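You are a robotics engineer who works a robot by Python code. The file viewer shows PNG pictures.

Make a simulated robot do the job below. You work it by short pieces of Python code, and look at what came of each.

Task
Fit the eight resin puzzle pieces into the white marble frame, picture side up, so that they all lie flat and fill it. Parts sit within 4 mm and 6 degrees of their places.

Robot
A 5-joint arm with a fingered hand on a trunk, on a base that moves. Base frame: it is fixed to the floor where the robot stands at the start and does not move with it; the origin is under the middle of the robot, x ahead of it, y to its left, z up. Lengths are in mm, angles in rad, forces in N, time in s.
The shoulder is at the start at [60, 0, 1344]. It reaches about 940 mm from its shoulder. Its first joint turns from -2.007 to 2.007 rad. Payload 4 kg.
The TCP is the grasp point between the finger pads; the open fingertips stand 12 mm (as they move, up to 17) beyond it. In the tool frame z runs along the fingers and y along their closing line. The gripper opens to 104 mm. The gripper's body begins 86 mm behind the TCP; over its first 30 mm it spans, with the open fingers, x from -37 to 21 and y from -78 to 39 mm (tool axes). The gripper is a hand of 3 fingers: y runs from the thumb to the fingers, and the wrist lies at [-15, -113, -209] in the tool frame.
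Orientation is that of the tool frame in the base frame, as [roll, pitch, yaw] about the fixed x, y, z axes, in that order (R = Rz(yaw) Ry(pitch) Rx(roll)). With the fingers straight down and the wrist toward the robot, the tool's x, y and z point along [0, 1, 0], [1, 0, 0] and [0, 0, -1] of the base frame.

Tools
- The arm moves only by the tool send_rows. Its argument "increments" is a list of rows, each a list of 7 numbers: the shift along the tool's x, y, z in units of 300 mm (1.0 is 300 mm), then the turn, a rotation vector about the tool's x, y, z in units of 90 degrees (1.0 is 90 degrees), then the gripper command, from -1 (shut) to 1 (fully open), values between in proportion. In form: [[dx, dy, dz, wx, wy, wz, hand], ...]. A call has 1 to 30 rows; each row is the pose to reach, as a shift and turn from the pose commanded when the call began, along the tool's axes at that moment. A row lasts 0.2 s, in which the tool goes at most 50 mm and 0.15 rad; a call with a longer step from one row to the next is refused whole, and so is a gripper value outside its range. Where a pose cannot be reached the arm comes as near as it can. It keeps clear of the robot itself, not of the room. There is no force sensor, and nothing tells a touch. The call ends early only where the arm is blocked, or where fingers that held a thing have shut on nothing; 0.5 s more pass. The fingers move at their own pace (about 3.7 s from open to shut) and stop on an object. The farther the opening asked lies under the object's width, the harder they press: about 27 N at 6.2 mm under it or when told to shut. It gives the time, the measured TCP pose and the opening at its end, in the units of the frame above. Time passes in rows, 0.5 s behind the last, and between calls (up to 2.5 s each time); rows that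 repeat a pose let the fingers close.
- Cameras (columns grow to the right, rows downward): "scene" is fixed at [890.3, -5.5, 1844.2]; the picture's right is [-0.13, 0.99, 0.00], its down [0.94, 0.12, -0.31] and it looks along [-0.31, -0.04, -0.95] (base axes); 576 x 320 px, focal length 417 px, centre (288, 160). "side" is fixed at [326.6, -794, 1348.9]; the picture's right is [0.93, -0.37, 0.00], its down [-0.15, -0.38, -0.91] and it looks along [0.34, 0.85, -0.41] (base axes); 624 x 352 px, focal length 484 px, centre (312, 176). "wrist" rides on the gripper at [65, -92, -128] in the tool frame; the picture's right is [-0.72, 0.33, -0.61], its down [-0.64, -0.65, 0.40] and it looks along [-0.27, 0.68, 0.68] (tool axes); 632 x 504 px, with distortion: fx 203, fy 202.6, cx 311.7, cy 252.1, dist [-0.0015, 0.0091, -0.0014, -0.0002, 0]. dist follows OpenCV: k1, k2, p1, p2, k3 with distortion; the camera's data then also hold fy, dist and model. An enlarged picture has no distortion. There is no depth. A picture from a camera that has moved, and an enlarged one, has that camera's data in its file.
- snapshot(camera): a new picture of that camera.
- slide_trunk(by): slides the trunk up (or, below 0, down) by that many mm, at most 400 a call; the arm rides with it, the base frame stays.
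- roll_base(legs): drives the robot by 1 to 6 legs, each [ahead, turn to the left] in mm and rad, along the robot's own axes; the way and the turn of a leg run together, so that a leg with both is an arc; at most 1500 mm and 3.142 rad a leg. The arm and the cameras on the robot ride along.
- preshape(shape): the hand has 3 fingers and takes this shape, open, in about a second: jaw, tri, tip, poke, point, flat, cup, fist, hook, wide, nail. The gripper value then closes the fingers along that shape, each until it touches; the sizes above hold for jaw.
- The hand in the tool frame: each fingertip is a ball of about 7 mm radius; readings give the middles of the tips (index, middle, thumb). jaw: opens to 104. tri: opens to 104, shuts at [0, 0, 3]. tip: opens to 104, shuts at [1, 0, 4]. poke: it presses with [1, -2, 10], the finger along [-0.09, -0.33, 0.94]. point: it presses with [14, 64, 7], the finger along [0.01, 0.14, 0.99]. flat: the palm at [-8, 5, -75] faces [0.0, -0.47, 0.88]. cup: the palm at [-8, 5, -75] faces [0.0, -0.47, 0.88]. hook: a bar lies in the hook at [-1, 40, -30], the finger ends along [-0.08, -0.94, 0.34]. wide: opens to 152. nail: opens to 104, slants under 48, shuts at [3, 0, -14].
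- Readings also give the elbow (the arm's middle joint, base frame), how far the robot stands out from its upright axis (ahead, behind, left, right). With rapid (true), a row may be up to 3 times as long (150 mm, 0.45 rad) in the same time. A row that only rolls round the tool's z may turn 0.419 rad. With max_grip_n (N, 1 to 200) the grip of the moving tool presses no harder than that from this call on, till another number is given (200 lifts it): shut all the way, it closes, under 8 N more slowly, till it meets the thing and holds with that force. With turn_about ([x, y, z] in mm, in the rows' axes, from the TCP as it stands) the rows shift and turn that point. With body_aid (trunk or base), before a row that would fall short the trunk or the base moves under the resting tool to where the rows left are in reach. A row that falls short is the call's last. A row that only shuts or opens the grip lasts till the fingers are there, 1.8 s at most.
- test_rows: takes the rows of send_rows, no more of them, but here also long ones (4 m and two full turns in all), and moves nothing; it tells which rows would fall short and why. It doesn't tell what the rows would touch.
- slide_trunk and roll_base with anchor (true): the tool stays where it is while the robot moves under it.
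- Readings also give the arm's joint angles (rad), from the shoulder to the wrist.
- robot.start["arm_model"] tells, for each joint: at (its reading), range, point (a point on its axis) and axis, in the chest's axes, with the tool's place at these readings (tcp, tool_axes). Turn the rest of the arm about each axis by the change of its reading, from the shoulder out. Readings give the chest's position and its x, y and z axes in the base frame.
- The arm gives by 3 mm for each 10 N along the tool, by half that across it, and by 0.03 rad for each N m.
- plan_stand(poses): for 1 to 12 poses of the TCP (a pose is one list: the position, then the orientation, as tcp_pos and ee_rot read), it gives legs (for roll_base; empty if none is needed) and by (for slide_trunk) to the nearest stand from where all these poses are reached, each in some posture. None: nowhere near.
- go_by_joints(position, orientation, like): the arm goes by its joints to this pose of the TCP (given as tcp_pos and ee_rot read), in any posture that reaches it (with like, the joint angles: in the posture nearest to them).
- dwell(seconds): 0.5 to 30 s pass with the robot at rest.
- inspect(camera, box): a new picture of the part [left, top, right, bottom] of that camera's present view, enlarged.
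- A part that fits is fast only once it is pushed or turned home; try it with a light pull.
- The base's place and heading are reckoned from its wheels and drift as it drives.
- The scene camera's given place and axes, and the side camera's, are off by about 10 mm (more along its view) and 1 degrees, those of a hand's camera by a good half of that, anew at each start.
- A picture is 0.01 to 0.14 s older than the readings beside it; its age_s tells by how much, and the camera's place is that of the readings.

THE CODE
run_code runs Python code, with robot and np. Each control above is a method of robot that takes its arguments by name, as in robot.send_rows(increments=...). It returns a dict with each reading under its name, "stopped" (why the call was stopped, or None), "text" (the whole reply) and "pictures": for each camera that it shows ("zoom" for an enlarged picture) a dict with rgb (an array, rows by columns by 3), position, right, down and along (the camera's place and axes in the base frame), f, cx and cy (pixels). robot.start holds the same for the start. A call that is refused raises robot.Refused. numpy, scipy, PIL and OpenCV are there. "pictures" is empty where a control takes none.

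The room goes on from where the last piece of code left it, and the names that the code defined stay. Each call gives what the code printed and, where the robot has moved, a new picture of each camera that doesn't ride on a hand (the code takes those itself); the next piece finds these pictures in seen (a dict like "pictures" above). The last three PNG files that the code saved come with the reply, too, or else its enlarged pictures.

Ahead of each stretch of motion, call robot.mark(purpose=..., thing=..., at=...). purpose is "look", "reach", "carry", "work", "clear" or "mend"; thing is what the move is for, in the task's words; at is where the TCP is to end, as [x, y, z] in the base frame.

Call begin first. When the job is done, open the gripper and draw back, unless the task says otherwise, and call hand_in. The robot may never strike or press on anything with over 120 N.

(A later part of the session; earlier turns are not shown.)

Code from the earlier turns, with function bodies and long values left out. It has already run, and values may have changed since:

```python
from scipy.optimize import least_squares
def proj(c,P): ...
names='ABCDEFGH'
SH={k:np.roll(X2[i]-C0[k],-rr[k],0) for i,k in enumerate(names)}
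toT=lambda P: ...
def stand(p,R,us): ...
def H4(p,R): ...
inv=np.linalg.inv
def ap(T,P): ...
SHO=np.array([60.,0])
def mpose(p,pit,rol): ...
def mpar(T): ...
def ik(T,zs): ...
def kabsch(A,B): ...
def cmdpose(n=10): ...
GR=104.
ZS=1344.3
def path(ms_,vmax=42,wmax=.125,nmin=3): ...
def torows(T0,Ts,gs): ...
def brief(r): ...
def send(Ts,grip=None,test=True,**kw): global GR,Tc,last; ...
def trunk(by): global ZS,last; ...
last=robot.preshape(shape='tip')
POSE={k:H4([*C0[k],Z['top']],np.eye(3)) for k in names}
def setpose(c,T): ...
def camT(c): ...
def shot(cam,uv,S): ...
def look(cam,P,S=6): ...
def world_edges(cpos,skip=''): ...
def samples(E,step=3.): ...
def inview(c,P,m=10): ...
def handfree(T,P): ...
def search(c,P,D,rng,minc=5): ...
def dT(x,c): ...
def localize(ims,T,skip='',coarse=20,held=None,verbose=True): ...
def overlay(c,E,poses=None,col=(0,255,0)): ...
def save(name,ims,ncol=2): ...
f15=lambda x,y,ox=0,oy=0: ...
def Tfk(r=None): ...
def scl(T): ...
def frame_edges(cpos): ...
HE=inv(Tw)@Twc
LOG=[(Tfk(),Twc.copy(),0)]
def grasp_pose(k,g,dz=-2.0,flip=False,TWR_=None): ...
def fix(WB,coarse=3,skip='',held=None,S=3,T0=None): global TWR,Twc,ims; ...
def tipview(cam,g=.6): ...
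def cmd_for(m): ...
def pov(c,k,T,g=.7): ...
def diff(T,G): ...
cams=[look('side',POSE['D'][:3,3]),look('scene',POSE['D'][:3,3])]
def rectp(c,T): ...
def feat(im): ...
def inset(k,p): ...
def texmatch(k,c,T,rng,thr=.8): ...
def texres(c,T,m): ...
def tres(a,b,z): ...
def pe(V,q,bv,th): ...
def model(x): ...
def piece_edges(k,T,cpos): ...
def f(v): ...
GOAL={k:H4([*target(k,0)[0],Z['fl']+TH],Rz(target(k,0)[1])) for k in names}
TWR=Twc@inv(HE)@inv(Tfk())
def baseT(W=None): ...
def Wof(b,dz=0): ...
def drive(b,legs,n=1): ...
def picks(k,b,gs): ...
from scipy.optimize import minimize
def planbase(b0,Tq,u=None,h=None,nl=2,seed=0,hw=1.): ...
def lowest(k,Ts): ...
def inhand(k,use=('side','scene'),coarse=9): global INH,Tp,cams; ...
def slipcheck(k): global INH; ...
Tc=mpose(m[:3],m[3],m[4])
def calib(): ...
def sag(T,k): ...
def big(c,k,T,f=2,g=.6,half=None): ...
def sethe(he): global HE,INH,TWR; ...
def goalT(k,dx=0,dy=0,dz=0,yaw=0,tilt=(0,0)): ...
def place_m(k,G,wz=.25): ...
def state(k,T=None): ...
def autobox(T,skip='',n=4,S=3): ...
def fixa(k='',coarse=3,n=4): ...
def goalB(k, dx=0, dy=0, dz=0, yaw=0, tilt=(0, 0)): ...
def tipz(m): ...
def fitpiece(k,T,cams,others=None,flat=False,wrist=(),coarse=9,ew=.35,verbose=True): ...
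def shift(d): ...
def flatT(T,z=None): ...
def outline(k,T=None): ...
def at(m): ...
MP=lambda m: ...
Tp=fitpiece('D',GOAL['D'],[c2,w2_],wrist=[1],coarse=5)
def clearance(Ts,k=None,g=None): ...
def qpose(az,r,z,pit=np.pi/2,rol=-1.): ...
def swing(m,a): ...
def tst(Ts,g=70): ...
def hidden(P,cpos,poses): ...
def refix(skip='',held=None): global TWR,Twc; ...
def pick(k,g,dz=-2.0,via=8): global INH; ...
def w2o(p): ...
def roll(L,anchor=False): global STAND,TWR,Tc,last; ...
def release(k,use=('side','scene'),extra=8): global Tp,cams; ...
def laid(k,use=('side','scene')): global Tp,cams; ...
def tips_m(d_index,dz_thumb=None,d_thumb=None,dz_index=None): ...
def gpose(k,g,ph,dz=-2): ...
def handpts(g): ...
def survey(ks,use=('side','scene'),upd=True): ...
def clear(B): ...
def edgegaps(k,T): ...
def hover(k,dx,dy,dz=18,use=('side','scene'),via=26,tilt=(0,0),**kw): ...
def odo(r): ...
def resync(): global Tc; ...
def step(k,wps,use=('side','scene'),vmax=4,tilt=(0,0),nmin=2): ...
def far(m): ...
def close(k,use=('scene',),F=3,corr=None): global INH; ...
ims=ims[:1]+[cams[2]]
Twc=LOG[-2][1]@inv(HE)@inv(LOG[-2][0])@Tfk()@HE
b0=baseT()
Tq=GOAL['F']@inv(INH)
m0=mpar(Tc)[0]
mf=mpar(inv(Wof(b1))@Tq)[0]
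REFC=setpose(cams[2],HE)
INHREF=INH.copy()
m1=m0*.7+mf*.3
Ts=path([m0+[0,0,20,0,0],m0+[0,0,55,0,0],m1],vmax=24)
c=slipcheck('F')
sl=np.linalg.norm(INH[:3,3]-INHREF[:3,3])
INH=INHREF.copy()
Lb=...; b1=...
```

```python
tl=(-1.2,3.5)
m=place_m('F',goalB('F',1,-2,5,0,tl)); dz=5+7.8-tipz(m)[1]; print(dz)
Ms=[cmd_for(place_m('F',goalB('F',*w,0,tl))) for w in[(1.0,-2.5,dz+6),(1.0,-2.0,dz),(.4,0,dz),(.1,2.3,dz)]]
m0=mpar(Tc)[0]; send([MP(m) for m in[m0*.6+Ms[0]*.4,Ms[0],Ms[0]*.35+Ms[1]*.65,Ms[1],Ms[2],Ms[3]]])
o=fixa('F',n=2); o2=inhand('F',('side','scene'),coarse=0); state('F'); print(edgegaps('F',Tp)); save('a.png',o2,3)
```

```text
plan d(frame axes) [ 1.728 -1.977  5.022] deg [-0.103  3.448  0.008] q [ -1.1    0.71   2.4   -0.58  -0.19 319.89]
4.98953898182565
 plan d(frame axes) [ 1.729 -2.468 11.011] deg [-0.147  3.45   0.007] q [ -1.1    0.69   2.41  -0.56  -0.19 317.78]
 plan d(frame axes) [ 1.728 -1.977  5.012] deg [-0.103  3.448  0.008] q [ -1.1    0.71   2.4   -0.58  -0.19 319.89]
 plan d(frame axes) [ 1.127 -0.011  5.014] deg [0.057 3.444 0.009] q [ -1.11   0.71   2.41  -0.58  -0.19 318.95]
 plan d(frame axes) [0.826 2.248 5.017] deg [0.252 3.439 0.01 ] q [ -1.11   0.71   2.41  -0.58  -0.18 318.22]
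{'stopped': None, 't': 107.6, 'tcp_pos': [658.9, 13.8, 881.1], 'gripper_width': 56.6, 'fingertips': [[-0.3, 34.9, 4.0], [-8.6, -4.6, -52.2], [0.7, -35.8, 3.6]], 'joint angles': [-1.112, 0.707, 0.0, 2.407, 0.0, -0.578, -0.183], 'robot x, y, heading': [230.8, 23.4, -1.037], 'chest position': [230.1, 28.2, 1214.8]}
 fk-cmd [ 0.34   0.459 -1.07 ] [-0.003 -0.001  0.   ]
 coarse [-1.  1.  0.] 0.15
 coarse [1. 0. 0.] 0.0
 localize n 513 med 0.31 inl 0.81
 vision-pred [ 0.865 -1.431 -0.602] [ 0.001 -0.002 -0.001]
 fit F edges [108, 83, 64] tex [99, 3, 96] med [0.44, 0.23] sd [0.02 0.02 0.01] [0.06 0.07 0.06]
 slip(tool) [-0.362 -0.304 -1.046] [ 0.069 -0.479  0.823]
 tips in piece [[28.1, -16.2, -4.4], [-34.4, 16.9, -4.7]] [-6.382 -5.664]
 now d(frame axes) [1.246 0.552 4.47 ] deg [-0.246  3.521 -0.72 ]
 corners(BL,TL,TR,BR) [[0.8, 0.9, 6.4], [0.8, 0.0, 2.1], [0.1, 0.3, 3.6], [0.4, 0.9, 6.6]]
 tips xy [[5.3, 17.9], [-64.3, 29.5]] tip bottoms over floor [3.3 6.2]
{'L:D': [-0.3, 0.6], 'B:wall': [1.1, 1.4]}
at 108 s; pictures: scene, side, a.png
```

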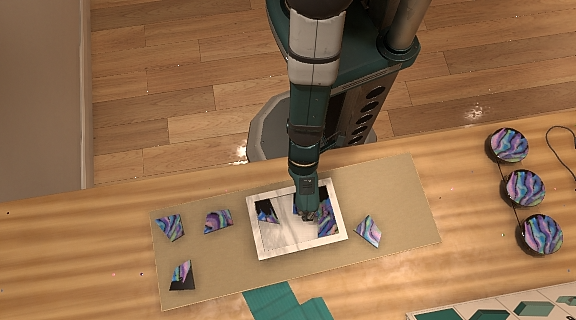

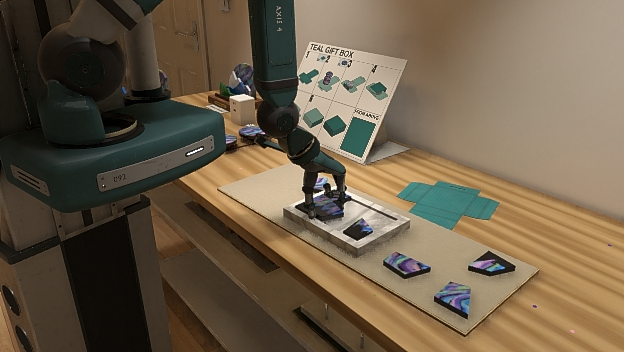

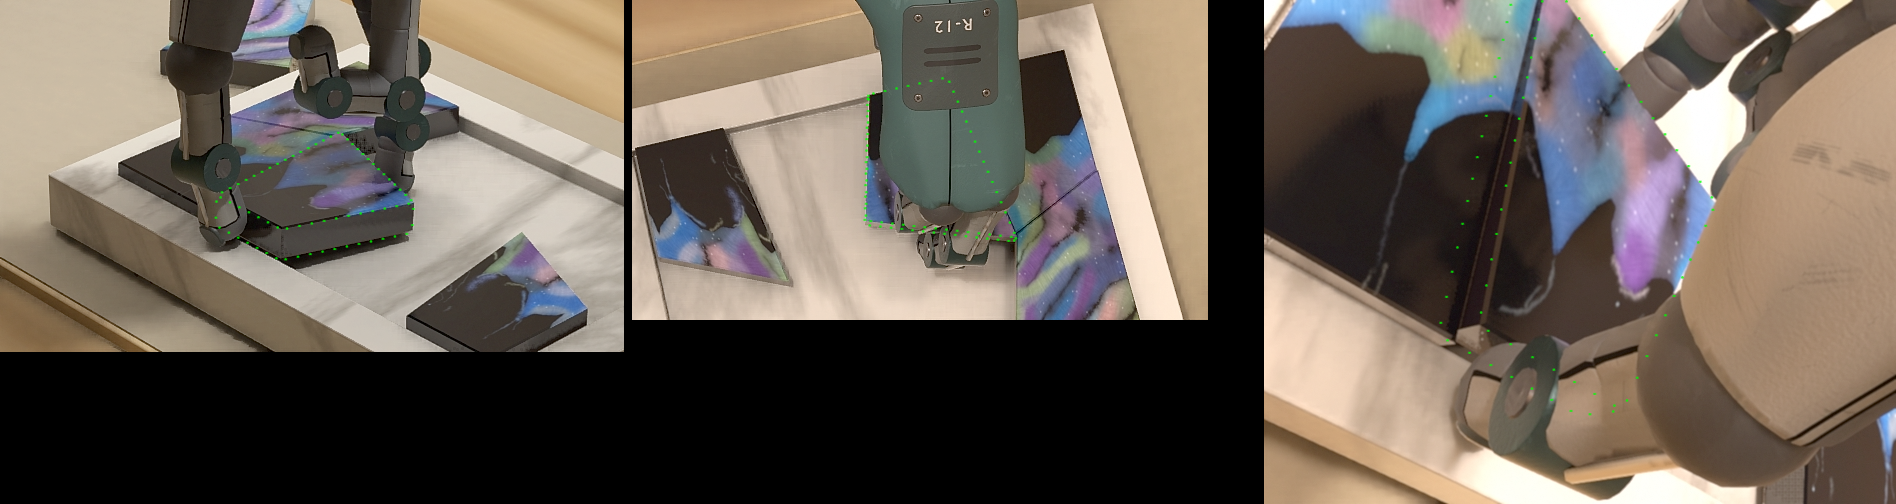

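```python
save('b.png',survey('DH'))
_loc=localize
def localize(ims,T,skip='',coarse=20,held=None,verbose=True):
    T=_loc(ims,T,skip,coarse,held,verbose=coarse>5); T1=T.copy(); ctr=ap(T,[0,60,190.])
    P,D,W=samples(world_edges(T[:3,3],skip)); ps={k:POSE[k] for k in names if k not in skip}
    if held: ps[held[0]]=T@held[1]
    ok=~hidden(P,T[:3,3],ps)&handfree(T,P); onfr=np.arange(len(P))<len(samples(frame_edges(T[:3,3]))[0]); W=W*np.where(onfr,.8,.25)
    for tr in(2,1):
        M=[];TM=[]
        for im in ims:
            c=setpose(im,T); o=np.where(ok&inview(c,P))[0]
            if len(o)>2: q,n,g=search(c,P[o],D[o],3); M.append((c,P[o][g],q[g],n[g],W[o][g]))
            for k in names:
                if k in skip or not inview(c,ap(POSE[k],np.c_[np.r_[SH[k]*.6,[[0,0]]],np.zeros(5)])).any(): continue
                m=texmatch(k,c,POSE[k],tr,.88)
                if m: d=POSE[k][:3,3]-c['position']; TM.append((c,POSE[k],m,min(1,abs(d[2])/(d@d)*250)))
        ro=lambda r:np.sign(r)*.5*np.sqrt(np.log1p((r/.5)**2))
        def f(x):
            d=dT(x,ctr); f.t=np.concatenate([ro(texres(c,d@Tk,m)*w) for c,Tk,m,w in TM]+[[0]])
            return np.concatenate([ro(((proj(c,ap(d,p))-q)*n).sum(1))*w for c,p,q,n,w in M]+[f.t,x*[.3,.3,.3,60,60,60]])
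        s=least_squares(f,np.zeros(6),x_scale=[1,1,1,.01,.01,.01]); T=inv(dT(s.x,ctr))@T
    if verbose: print(' loc tex',len(f.t)//2,'med',np.median(abs(f.t)).round(2),'moved',(T@inv(HE))[:3,3]-(T1@inv(HE))[:3,3])
    return T
refix('F',('F',inv(HE)@INH)); o2=inhand('F',('side','scene'),coarse=0); state('F'); print(edgegaps('F',Tp)); print(outline('H')[3],outline('D')[2],outline('F',Tp)[1])
```

```text
D d(frame axes) [-0.641 -0.136  0.331] deg [ 0.067  0.053 -0.428]
H d(frame axes) [-1.289  0.333  0.645] deg [ 0.29  -0.696 -0.073]
 loc tex 421 med 0.05 moved [-0.018 -0.024 -0.002]
[-0.499  0.879  0.648]
 fit F edges [110, 94, 63] tex [96, 3, 97] med [0.31, 0.2] sd [0.02 0.02 0.01] [0.05 0.07 0.06]
 slip(tool) [-0.463  0.625  0.917] [-0.281 -0.05  -0.013]
 tips in piece [[27.7, -15.4, -3.6], [-34.7, 17.7, -3.6]] [-5.642 -6.229]
 now d(frame axes) [1.582 0.917 4.208] deg [-0.276  3.532 -0.66 ]
 corners(BL,TL,TR,BR) [[1.1, 1.2, 6.1], [1.1, 0.4, 1.8], [0.5, 0.7, 3.3], [0.7, 1.2, 6.3]]
 tips xy [[5.1, 18.9], [-64.5, 30.4]] tip bottoms over floor [3.8 7. ]
{'L:D': [0.3, 0.6], 'B:wall': [1.5, 1.8]}
[ 8.968 52.452] [ 7.833 51.882] [11.011 51.708]
at 108 s; pictures: b.png
```

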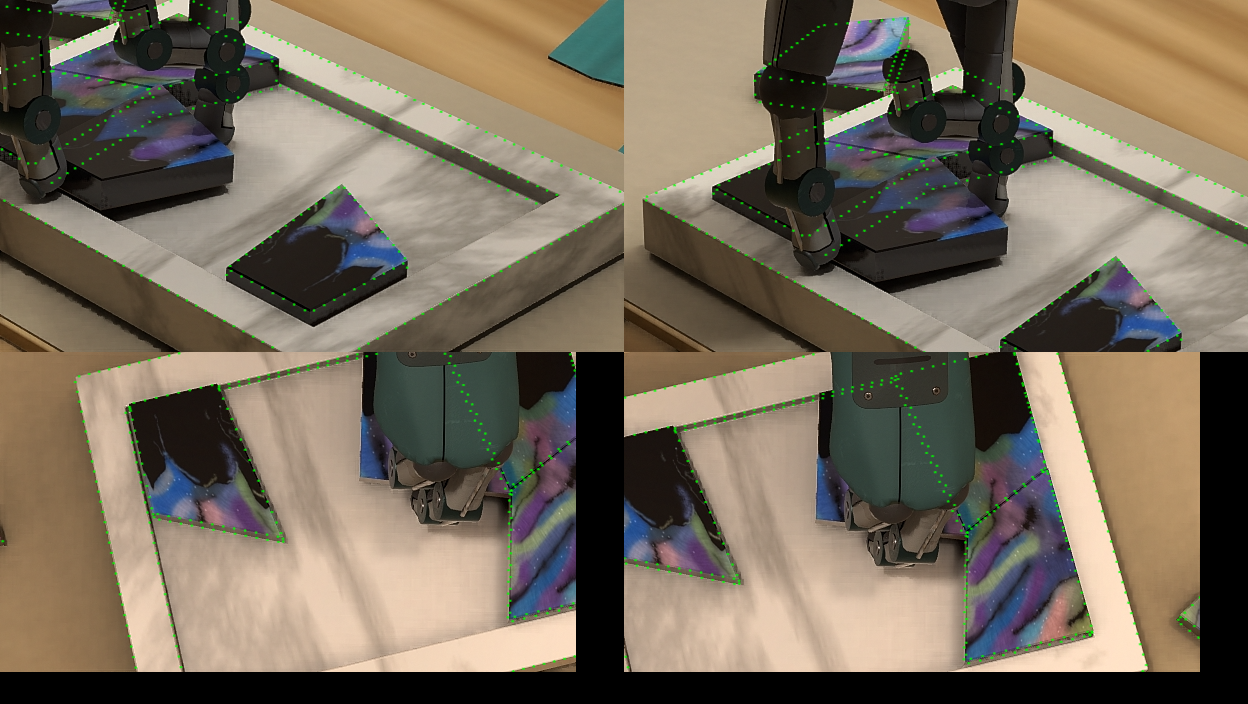

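```python
m0=mpar(Tc)[0]; send([MP(m0+shift([-1.4,.5,.2]))])
o3=release('F'); print(edgegaps('F',Tp)); save('a.png',o3,3); save('b.png',survey('DH')); print(edgegaps('F',Tp))
```

```text
{'stopped': None, 't': 108.0, 'tcp_pos': [658.2, 14.8, 880.5], 'gripper_width': 56.6, 'fingertips': [[-1.4, 35.0, 3.7], [-8.6, -4.6, -52.2], [-0.3, -34.5, 2.9]], 'joint angles': [-1.112, 0.705, 0.0, 2.412, 0.0, -0.581, -0.182], 'robot x, y, heading': [230.8, 23.4, -1.037], 'chest position': [230.2, 28.1, 1214.8]}
 fk-cmd [ 0.355  0.413 -0.895] [-0.003 -0.     0.001]
{'stopped': None, 't': 109.3, 'tcp_pos': [657.2, 13.9, 879.7], 'gripper_width': 69.5, 'fingertips': [[0.0, 40.8, 3.8], [-9.3, -3.9, -48.3], [-0.3, -42.5, 2.4]], 'joint angles': [-1.114, 0.707, 0.0, 2.412, 0.0, -0.583, -0.182], 'robot x, y, heading': [230.8, 23.4, -1.037], 'chest position': [230.0, 28.5, 1214.8]}
 fk-cmd [-0.472  0.534 -1.484] [-0.004 -0.    -0.001]
 loc tex 410 med 0.05 moved [-0.022 -0.043  0.055]
 vision-pred [-0.319  0.342  0.451] [ 0.001 -0.001  0.   ]
 fit F edges [68, 85, 71] tex [104, 7, 99] med [0.21, 0.12] sd [0.02 0.02 0.01] [0.05 0.06 0.06]
 now d(frame axes) [-0.308  0.592  0.009] deg [-0.014 -0.009 -0.276]
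 corners(BL,TL,TR,BR) [[-0.2, 0.7, 0.0], [-0.2, 0.4, 0.0], [-0.4, 0.5, 0.0], [-0.4, 0.7, 0.0]]
 tips xy [[9.4, 20.2], [-72.8, 32.3]] tip bottoms over floor [3.9 8.9]
 tip gaps [3.708 4.777]
{'L:D': [0.5, 0.4], 'B:wall': [0.4, 0.5]}
D d(frame axes) [-0.612 -0.013  0.031] deg [ 0.124  0.127 -0.147]
H d(frame axes) [-1.224  0.356  0.203] deg [ 0.066 -0.42  -0.065]
{'L:D': [0.5, 0.7], 'B:wall': [0.4, 0.5]}
at 109 s; pictures: scene, side, a.png, b.png
```

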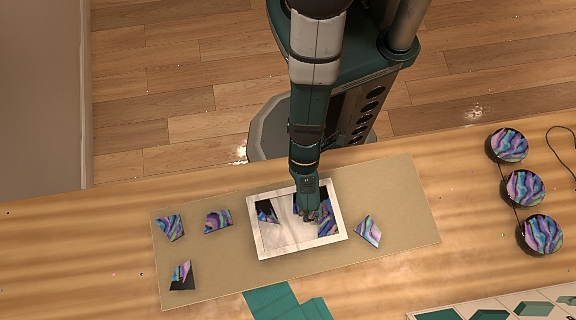

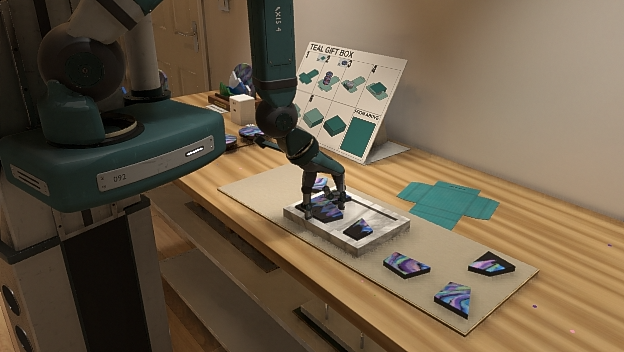

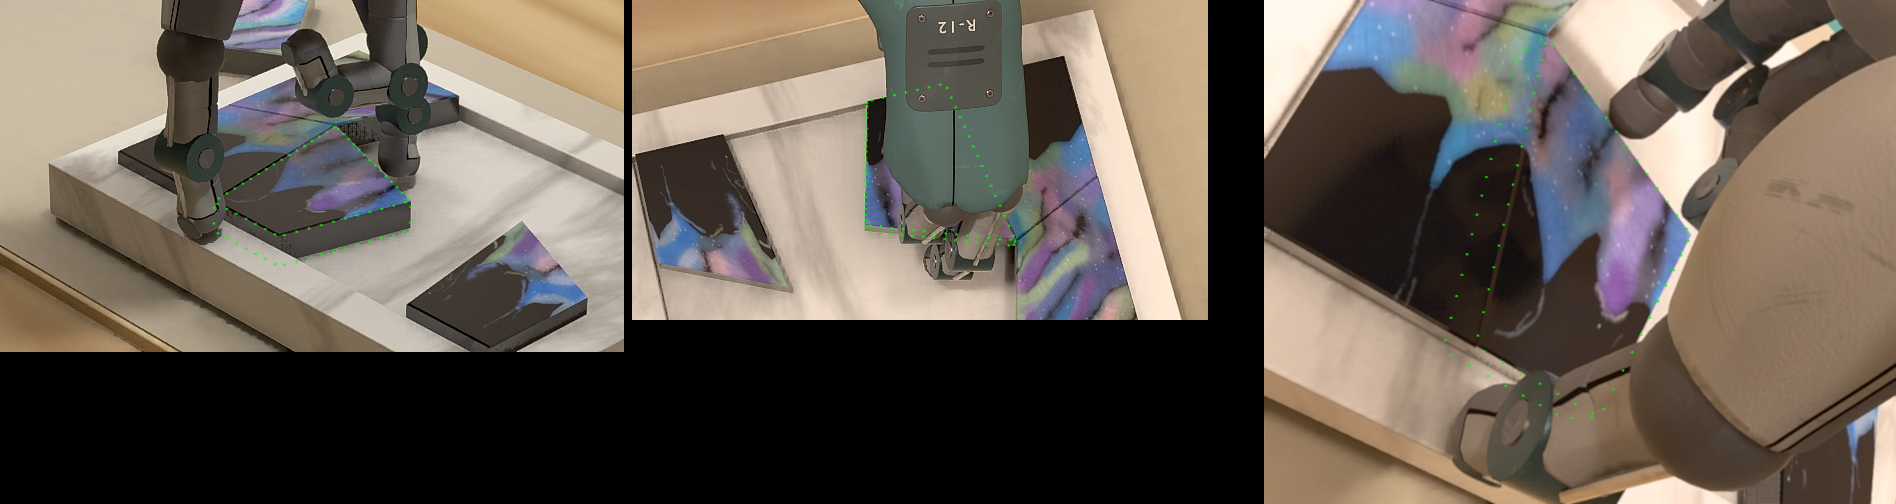

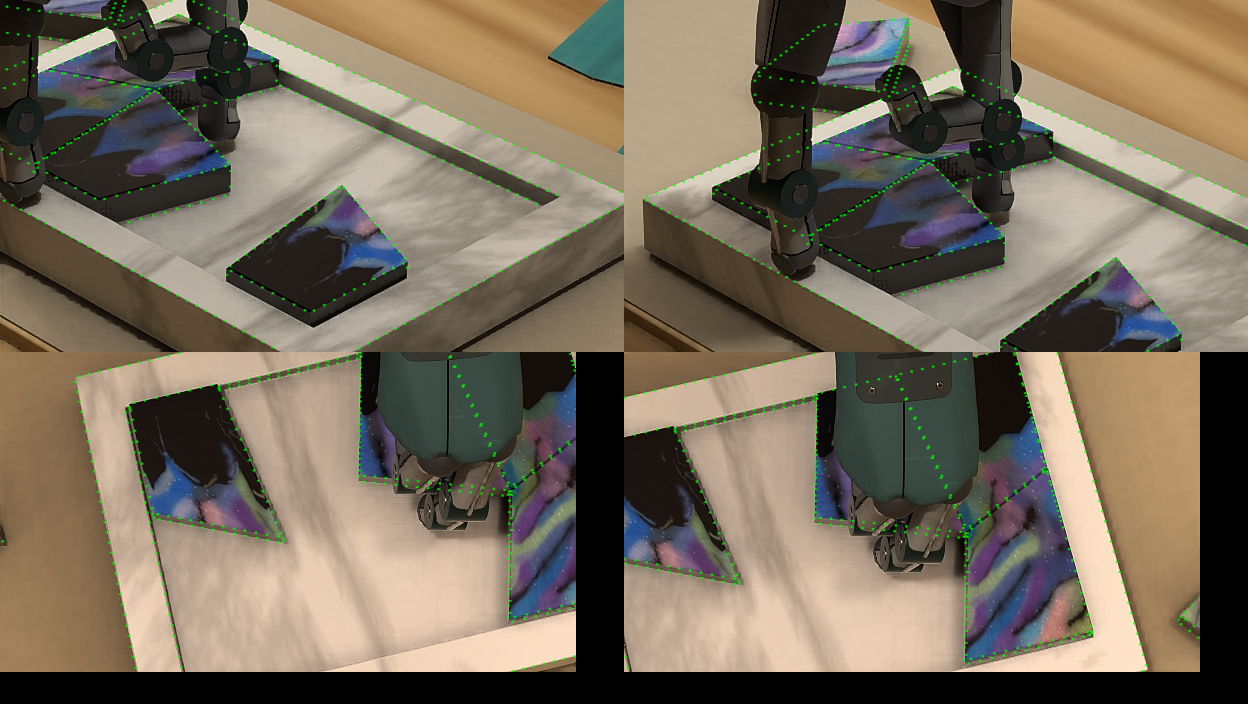

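```python
POSE['F']=flatT(POSE['F'])
Tg,mg,ph,pc=grasp_pose('B',176); print(ph,pc,ik(MP(mg),ZS))
m0=mpar(Tc)[0]; mh=mg+[0,0,26,0,0]
Ts=path([m0+shift([1,0,20]),m0+shift([10,-12,62])+[0,0,0,.15,.15],np.r_[mh[:2],940,mh[3:]+[-.08,-.1]],mh],vmax=34,wmax=.13); clearance(Ts,g=62)
robot.mark(purpose='reach',thing='resin puzzle piece',at=at(mg))
send(Ts,grip=[GR]*2+[61]*(len(Ts)-2))
save('b.png',survey('DEFH')); o=fixa(n=3); d=mpar(Tfk())[0]-grasp_pose('B',176)[1]; print(d)
save('a.png',o+[tipview('side'),tipview('scene')],3)
```

```text
-31.318995616869657 {'f': array([-30.466,  -6.309]), 't': array([27.844,  7.229]), 'fa': np.float64(15.226390610426247), 'mg': np.float64(25.322965017885323), 'J': [np.int64(0), np.int64(2)], 'w': np.float64(44.860750017286776), 'mid': array([-1.311,  0.46 ])} [ -0.668   1.375   0.887   1.7     2.352 658.89 ]
 lowest over laid pieces [4, 25, 37, 39, 39, 39, 39, 38, 37, 36, 35, 34, 33, 32, 32, 32, 32, 32, 32, 32, 32, 32, 31, 29, 26, 19, 8, 0]
{'stopped': None, 't': 115.3, 'tcp_pos': [724.2, -186.6, 886.6], 'gripper_width': 61.6, 'fingertips': [[-0.1, 37.3, 4.2], [-10.0, -3.3, -46.3], [-0.3, -37.2, 2.6]], 'joint angles': [-0.668, 1.311, 0.0, 0.939, 0.0, 1.714, 2.351], 'robot x, y, heading': [230.8, 23.4, -1.037], 'chest position': [230.1, 28.5, 1214.8]}
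 fk-cmd [-0.414 -0.473 -0.782] [-0.001 -0.002 -0.   ]
D d(frame axes) [-0.654 -0.013 -0.011] deg [ 0.03  -0.029 -0.211]
E d(frame axes) [-0.698  1.321 -0.004] deg [ 0.059  0.012 -0.075]
F d(frame axes) [-0.33   0.664 -0.018] deg [-0.066 -0.027 -0.311]
H d(frame axes) [-1.263  0.361 -0.008] deg [0.033 0.036 0.035]
 loc tex 518 med 0.06 moved [ 0.032  0.002 -0.008]
 vision-pred [1.073 1.784 0.96 ] [-0.003 -0.     0.004]
[-1.331  1.308 26.187  0.002 -0.001]
at 115 s; pictures: scene, side, b.png, a.png
```

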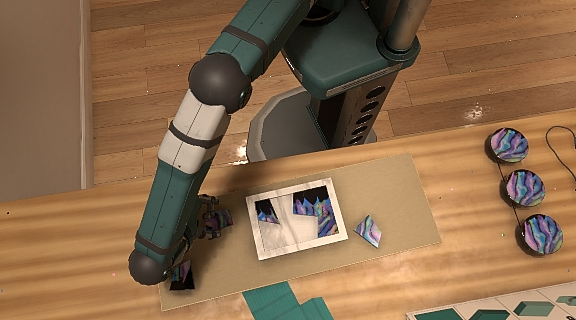

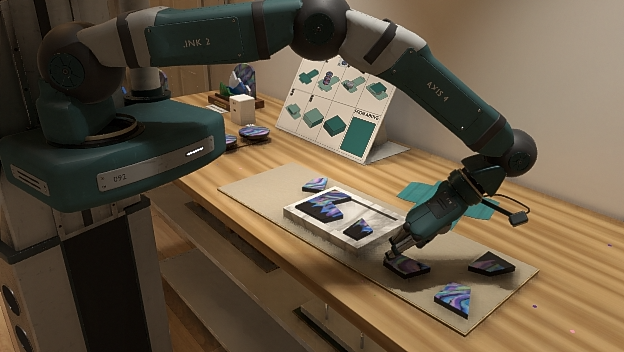

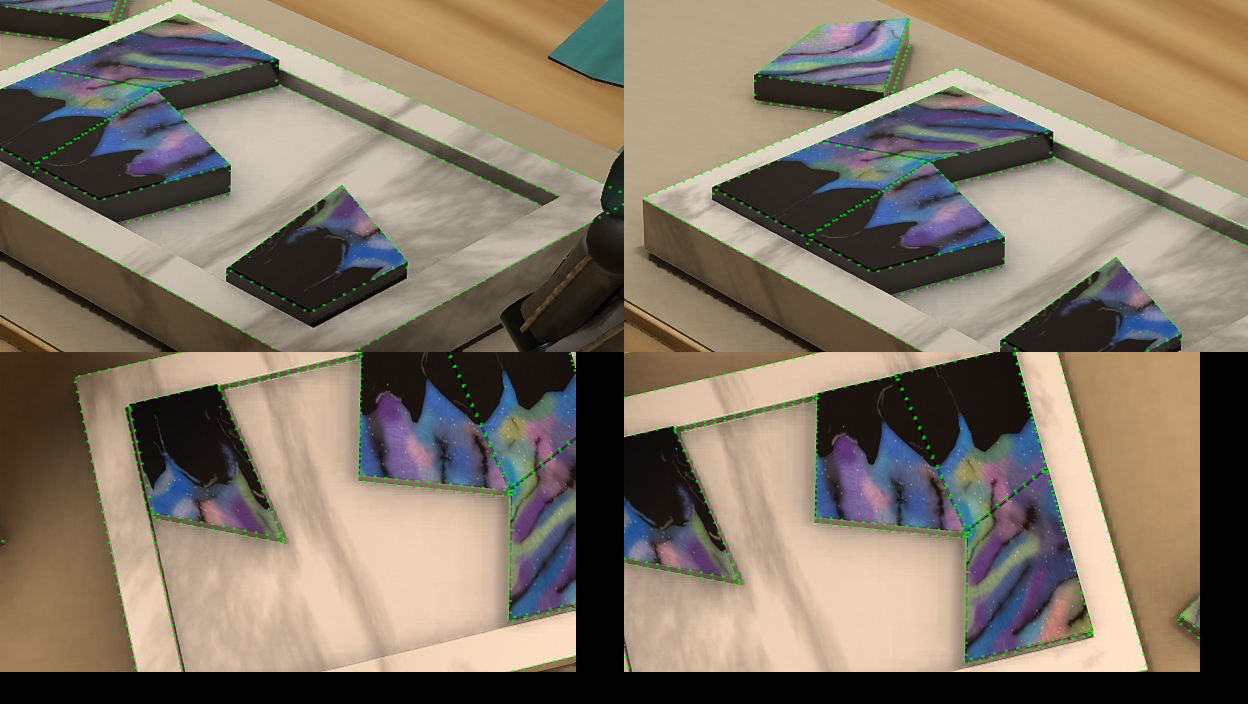

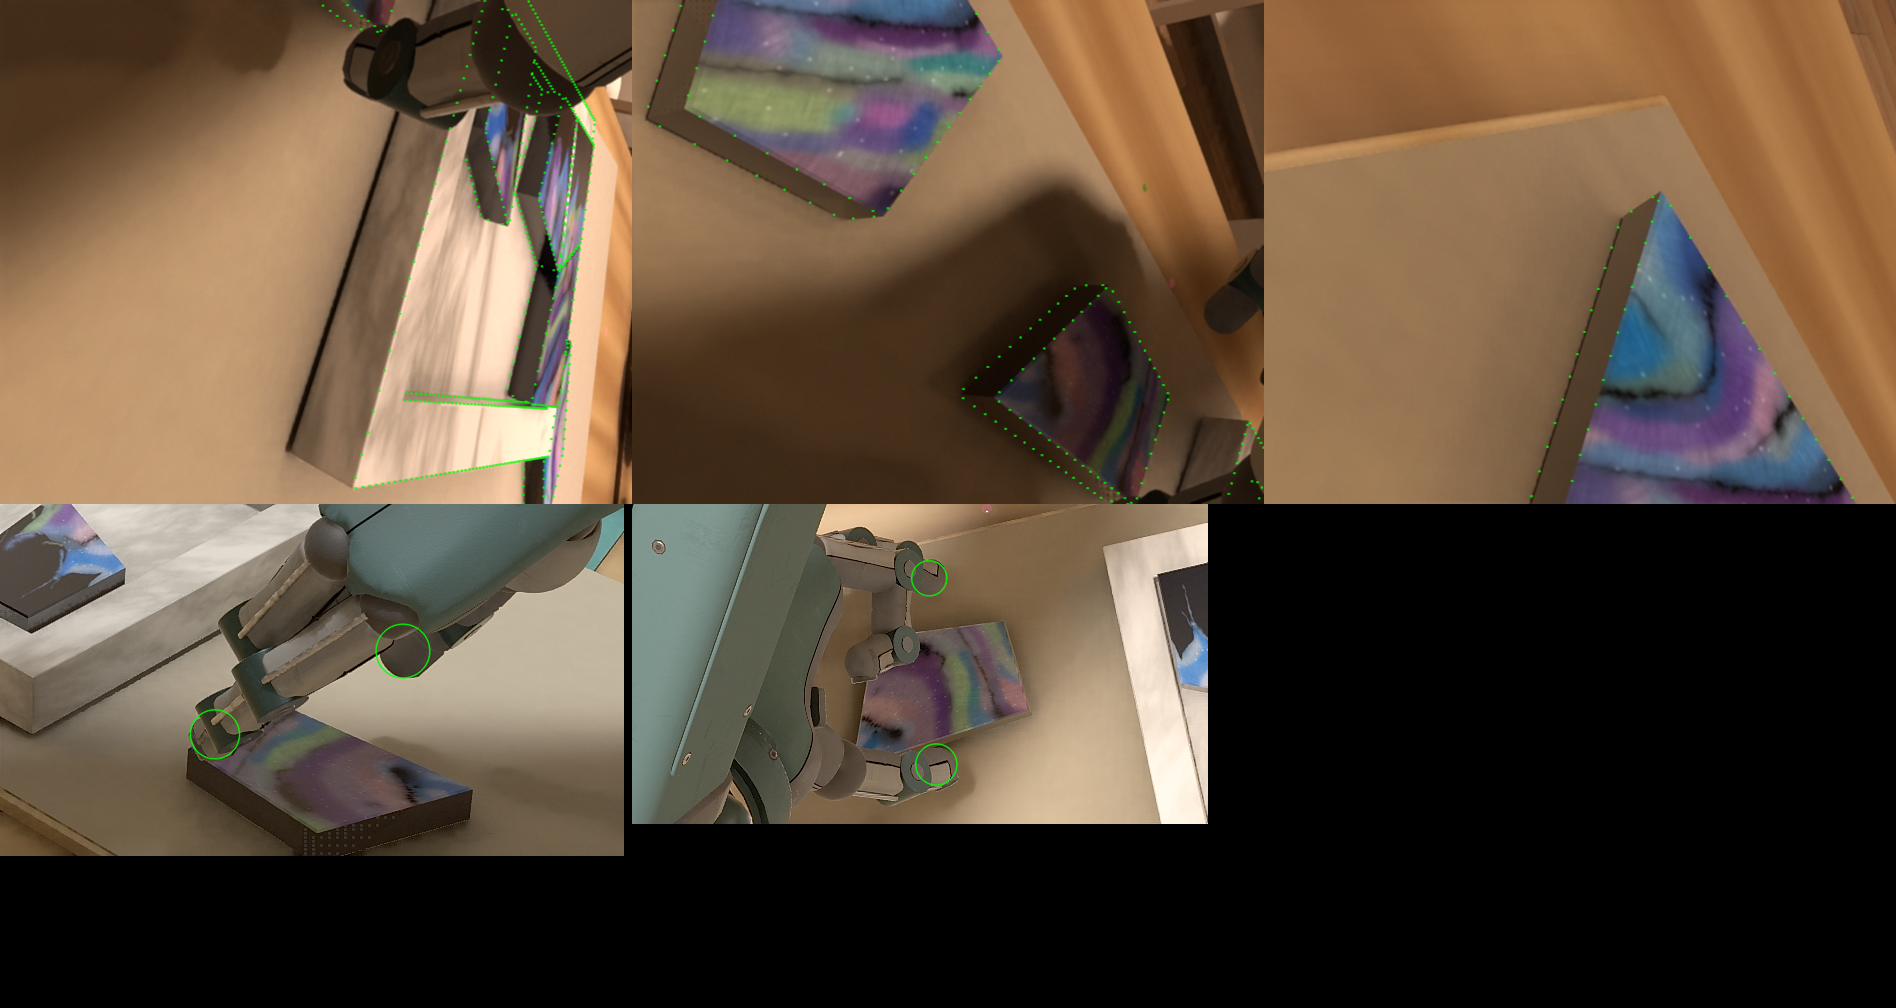

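```python
o,err=pick('B',176,dz=-1.7)
if np.linalg.norm(err)<3: o=close('B',('side','scene'),corr=-err*.9 if abs(err[2])>.5 or np.linalg.norm(err)>1.6 else None)
save('a.png',o,3)
b0=baseT(); Tq=GOAL['B']@inv(INH); print(b0,np.round(stand(Tq[:3,3],Tq[:3,:3],-380)))
for u,h,nl in[(-410,-55,2),(-410,-45,2)]:
    Lb,b1=planbase(b0,Tq,u=u,h=h,nl=nl); picks('A',b1,[10,14,18])
```

```text
phi -31.1 w 44.9 fa 15.2
{'stopped': None, 't': 116.8, 'tcp_pos': [723.3, -187.5, 861.3], 'gripper_width': 54.1, 'fingertips': [[0.2, 34.2, 4.9], [-10.0, -3.3, -46.3], [0.7, -35.3, 2.8]], 'joint angles': [-0.665, 1.374, 0.0, 0.888, 0.0, 1.696, 2.358], 'robot x, y, heading': [230.8, 23.4, -1.037], 'chest position': [230.1, 28.4, 1214.8]}
 fk-cmd [ 0.442  0.372 -0.789] [0.001 0.004 0.003]
 loc tex 384 med 0.06 moved [-0.002  0.041 -0.051]
 vision-pred [-0.153 -0.603 -0.07 ] [-0.     0.001 -0.001]
 err(tool) [ 0.997 -0.778 -0.511] dz -0.08423790767562878 tips in piece [[-35.3, -8.0, -2.6], [32.8, 6.0, -1.7]]
{'stopped': None, 't': 118.1, 'tcp_pos': [722.8, -187.4, 861.0], 'gripper_width': 42.8, 'fingertips': [[0.0, 26.8, 4.5], [-8.9, -3.7, -51.8], [-0.3, -30.5, 3.3]], 'joint angles': [-0.665, 1.372, 0.0, 0.892, 0.0, 1.695, 2.358], 'robot x, y, heading': [230.8, 23.4, -1.037], 'chest position': [230.0, 28.5, 1214.8]}
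 fk-cmd [-0.064 -0.024 -0.556] [0.    0.003 0.003]
 loc tex 323 med 0.04 moved [-0.009  0.023 -0.013]
 vision-pred [ 0.009 -0.082 -0.569] [-0.    -0.002 -0.   ]
 fit B edges [104, 96, 81] tex [36, 98, 105] med [0.22, 0.11] sd [0.02 0.02 0.01] [0.05 0.05 0.05]
 slip(tool) [-0.069  0.47  -0.399] [0.759 0.553 0.573]
 tips in piece [[-28.2, -6.4, -2.8], [27.6, 6.8, -2.4]] [-5.298 -7.106]
d(frame axes) [-0.483 -0.079  0.382] deg [-0.605 -0.276 -0.877]
[-434.954  163.776   -1.339] [  47.  440. -489.    0.]
legs [[501.761, -0.443], [105.561, 0.819]] -> base [-409. -434.] -55.1 clear [ 44.  78. 106.] q [ -1.79   0.93   1.92  -0.54  -0.78 459.12]
  A 10 ph 11.2 fa 14.8 mg 8.2 w 59.4 T [ -1.39   0.82   2.44  -0.8    0.32 309.74] place [  4. 319. -38.   0.]
  A 14 ph 8.4 fa 9.8 mg 11.2 w 59.1 T [ -1.4    0.81   2.43  -0.77   0.24 311.67] place [  5. 323. -38.   0.]
  A 18 ph 5.6 fa 14.1 mg 14.1 w 59.1 T [ -1.4    0.81   2.43  -0.75   0.16 313.16] place [  5. 326. -39.   0.]
legs [[578.946, -0.399], [23.32, 0.95]] -> base [-409. -432.] -45.1 clear [ 36.  72. 108.] q [ -1.61   0.91   1.96  -0.57  -0.78 447.91]
  A 10 ph 10.7 fa 14.8 mg 8.2 w 59.4 T [ -1.2    0.82   2.47  -0.82   0.3  300.39] place [  4. 319. -33.   0.]
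  A 14 ph 7.9 fa 9.8 mg 11.2 w 59.1 T [ -1.21   0.81   2.46  -0.8    0.22 302.17] place [  4. 323. -33.   0.]
  A 18 ph 5.1 fa 14.1 mg 14.1 w 59.1 T [ -1.22   0.81   2.46  -0.78   0.15 303.54] place [  5. 325. -34.   0.]
at 118 s; pictures: scene, side, a.png
```

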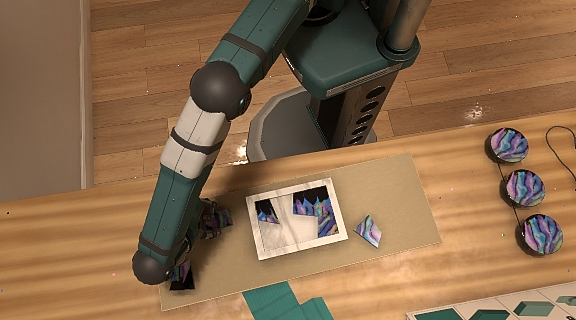

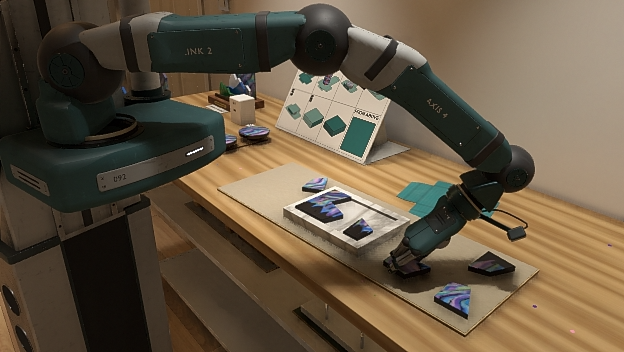

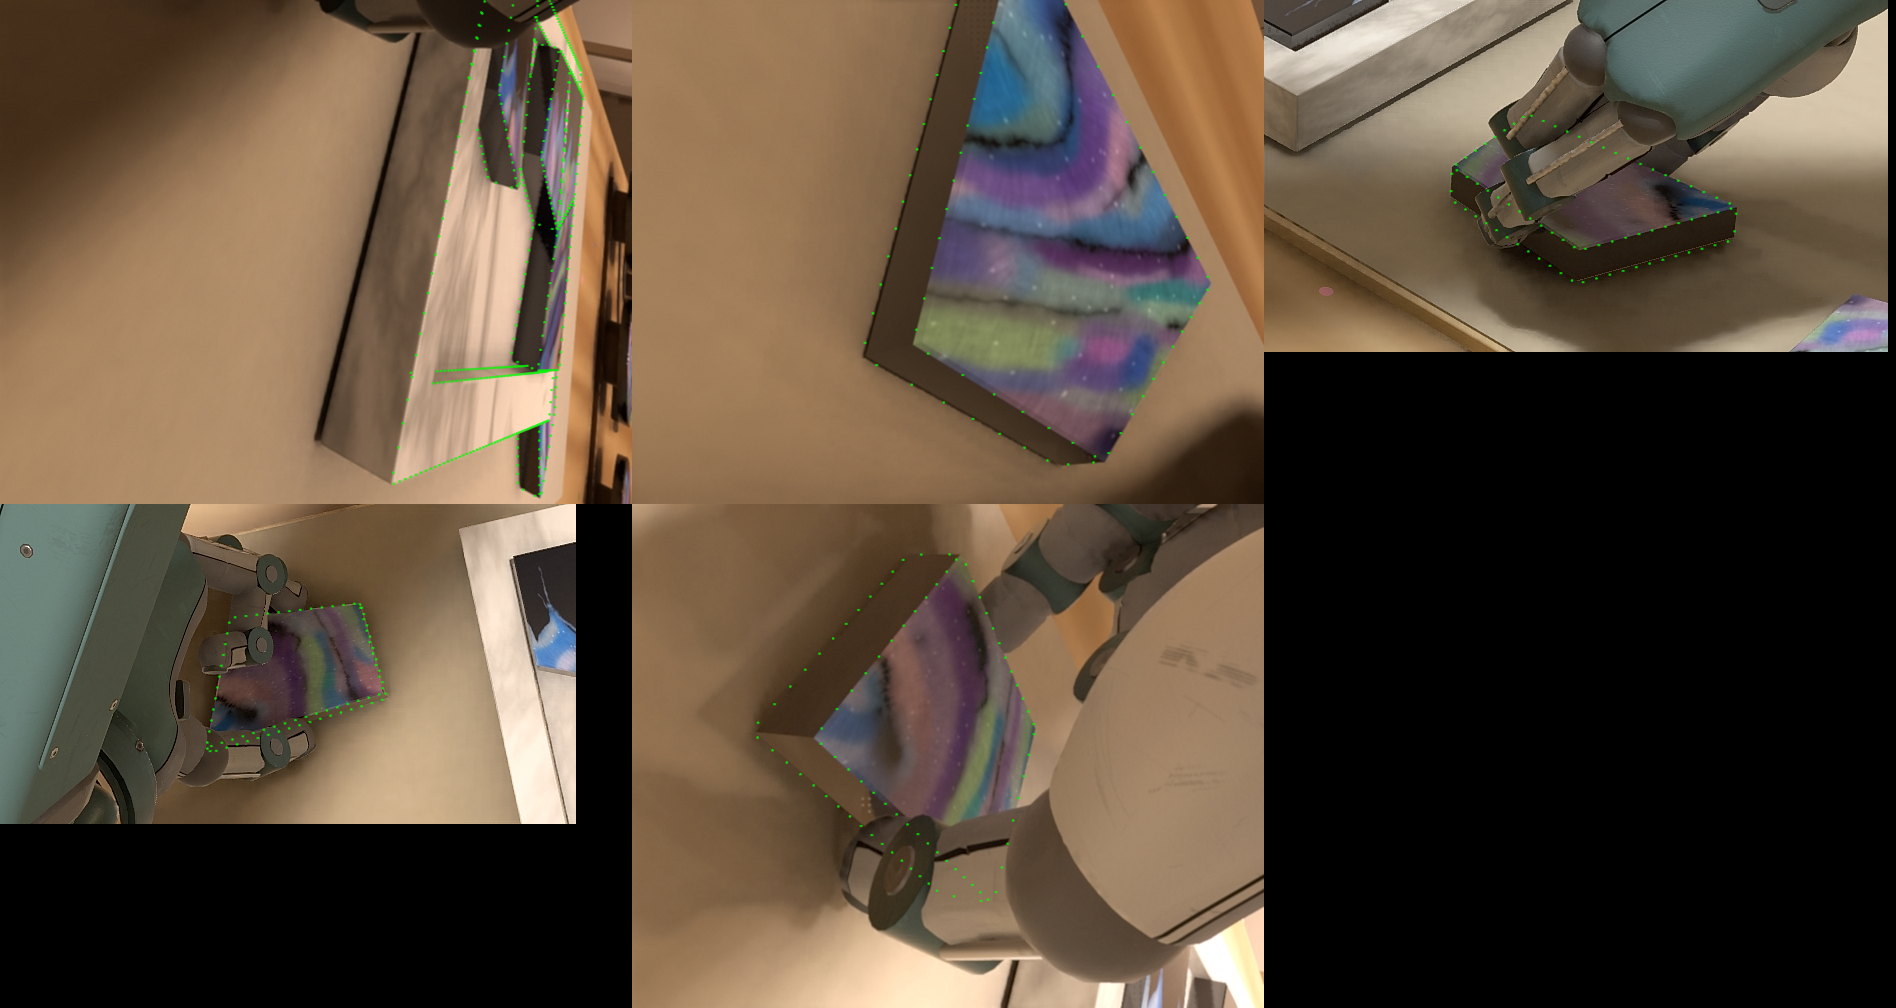

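```python
pq=ap(inv(TWR),Tq[:3,3]); m0=mpar(Tc)[0]
robot.mark(purpose='carry',thing='resin puzzle piece',at=w2o(Tq[:3,3]))
Ts=path([m0+[0,0,24,0,0],m0+[-5,5,76,-.1,-.2],[pq[0],pq[1],942,np.pi/2,0.]],vmax=30,wmax=.13); clearance(Ts,'B'); send(Ts)
o=fixa('B',n=3); o2=inhand('B',('side',),coarse=6); save('a.png',o+o2,3)
b0=baseT(); Tq=GOAL['B']@inv(INH); Lb,b1=planbase(b0,Tq,u=-424,h=-51,nl=2); picks('A',b1,[14])
```

```text
lowest over laid pieces [-18, 2, 24, 28, 30, 31, 32, 33, 34, 35, 36, 36, 35, 35, 34, 34, 33, 33, 32, 32, 32, 32, 32, 32, 32]
{'stopped': None, 't': 123.5, 'tcp_pos': [742.8, -54.2, 941.2], 'gripper_width': 41.1, 'fingertips': [[0.0, 26.8, 4.5], [-8.9, -3.7, -51.8], [-0.3, -30.5, 3.3]], 'joint angles': [-0.942, 0.78, 0.0, 1.682, 0.0, 0.677, 0.002], 'robot x, y, heading': [230.8, 23.4, -1.037], 'chest position': [230.0, 28.5, 1214.8]}
 fk-cmd [ 1.946 -0.506 -0.497] [-0.003  0.004  0.005]
 loc tex 613 med 0.09 moved [ 0.158  0.11  -0.036]
 vision-pred [-1.461 -0.511 -0.364] [ 0.    -0.001 -0.001]
 fit B edges [72, 77] tex [86, 58] med [0.29, 0.28] sd [0.02 0.02 0.02] [0.06 0.07 0.07]
 slip(tool) [-0.196  0.124  0.118] [ 0.712 -0.901  0.371]
 tips in piece [[-27.9, -7.0, -2.6], [27.7, 6.9, -2.6]] [-5.21  -7.226]
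legs [[556.867, -0.486], [93.046, 0.933]] -> base [-423. -475.] -51.1 clear [45. 79. 65.] q [ -1.75   0.97   1.79  -0.45  -0.76 492.33]
  A 14 ph 11.4 fa 9.8 mg 11.2 w 59.1 T [ -1.39   0.83   2.36  -0.72   0.32 334.24] place [  9. 324. -70.   0.]
at 124 s; pictures: scene, side, a.png
```

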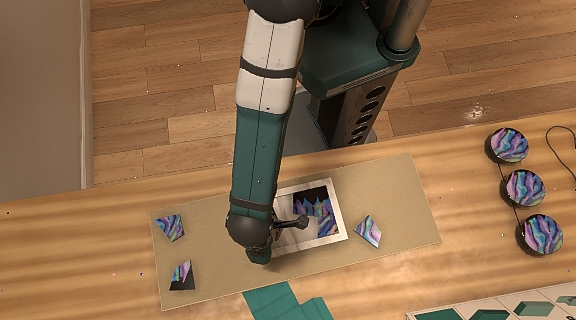

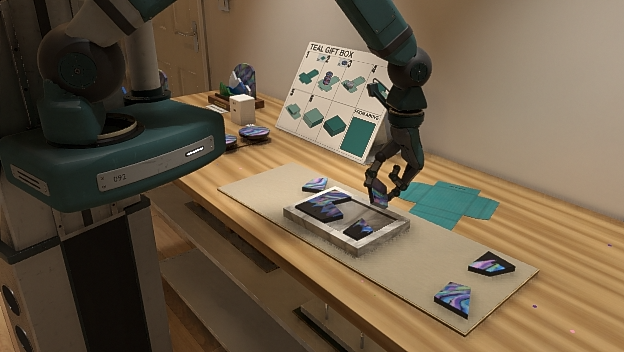

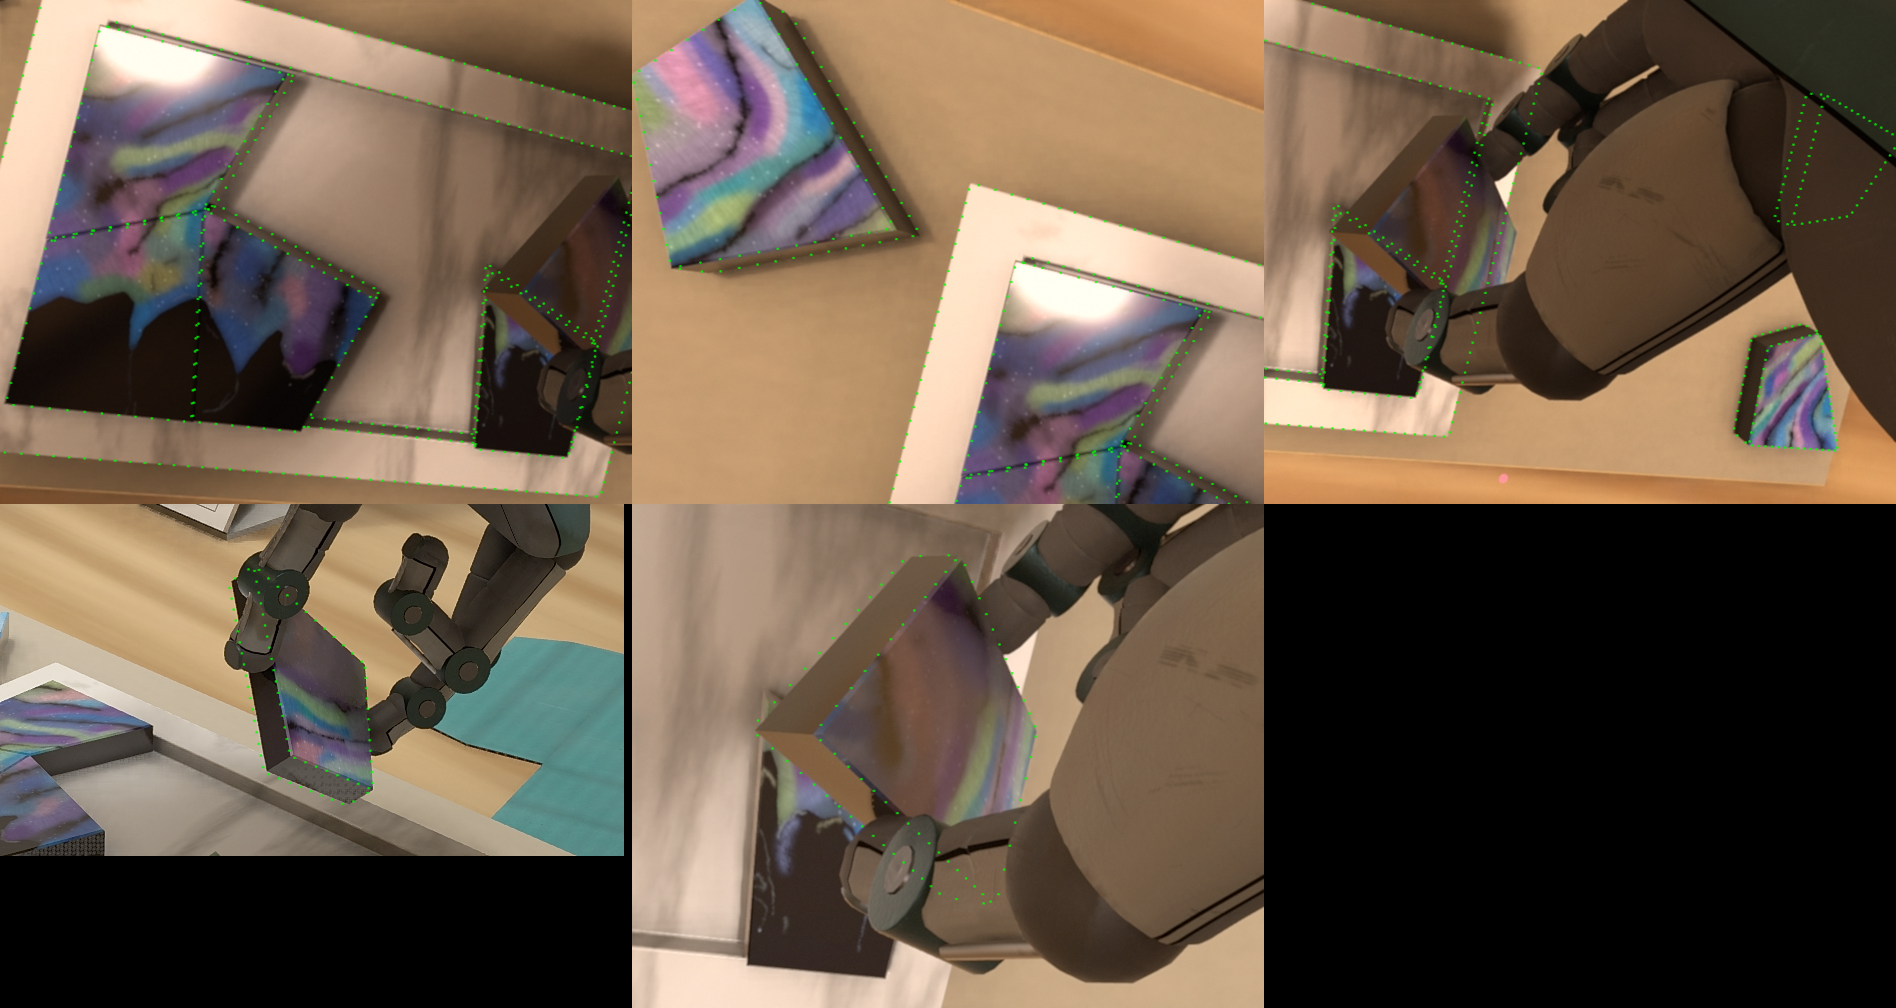

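```python
def planbase(b0,Tq,u=None,h=None,nl=2,seed=0,hw=1.,anch=None,jmax=1.80):
    g=np.random.default_rng(seed); best=None; LL=lambda x:x.reshape(-1,2)*[300,1]
    def cost(x):
        b=drive(b0,LL(x))
        return np.sqrt(x**2+1e-3).sum()+.2*(x**2).sum()+(0 if u is None else ((b[0]-u)/10)**2)+(0 if h is None else hw*((b[2]-np.radians(h))/.05)**2)
    cons=[dict(type='eq',fun=lambda x:10*mpar(inv(Wof(drive(b0,LL(x))))@Tq)[1]),
          dict(type='ineq',fun=lambda x:(clear(drive(b0,LL(x),5)).ravel()-28)/100),
          dict(type='ineq',fun=lambda x:jmax-abs(ik(inv(Wof(drive(b0,LL(x))))@Tq,ZS)[0]))]
    def pol(x):
        d=np.array([ap(inv(Wof(b)),anch)[:2]-SHO for b in drive(b0,LL(x),6)]); return np.arctan2(d[:,1],d[:,0]),np.linalg.norm(d,axis=1)
    if anch is not None: cons.append(dict(type='ineq',fun=lambda x:1.76-pol(x)[0]))
    for t in range(8):
        s=minimize(cost,g.normal(size=2*nl)*.5,constraints=cons,method='SLSQP')
        if s.success and(best is None or s.fun<best.fun): best=s
    L=LL(best.x); b=drive(b0,L)
    print('legs',L.round(3).tolist(),'-> base',b[:2].round(),np.degrees(b[2]).round(1),'clear',clear(drive(b0,L,10)).min(0).round(),'q',ik(inv(Wof(b))@Tq,ZS).round(2))
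    if anch is not None: print(*[a.round(2) for a in pol(best.x)])
    return L,b
Lb,b1=planbase(b0,Tq,u=-415,h=-50,nl=2,anch=(Twc@inv(HE))[:3,3]); picks('A',b1,[14])
```

```text
Traceback (most recent call last):
  File "code72", line 20, in <module>
    Lb,b1=planbase(b0,Tq,u=-415,h=-50,nl=2,anch=(Twc@inv(HE))[:3,3]); picks('A',b1,[14])
          ~~~~~~~~^^^^^^^^^^^^^^^^^^^^^^^^^^^^^^^^^^^^^^^^^^^^^^^^^^
  File "code72", line 16, in planbase
    L=LL(best.x); b=drive(b0,L)
         ^^^^^^
AttributeError: 'NoneType' object has no attribute 'x'
at 124 s; pictures: none, as the robot has not moved
```

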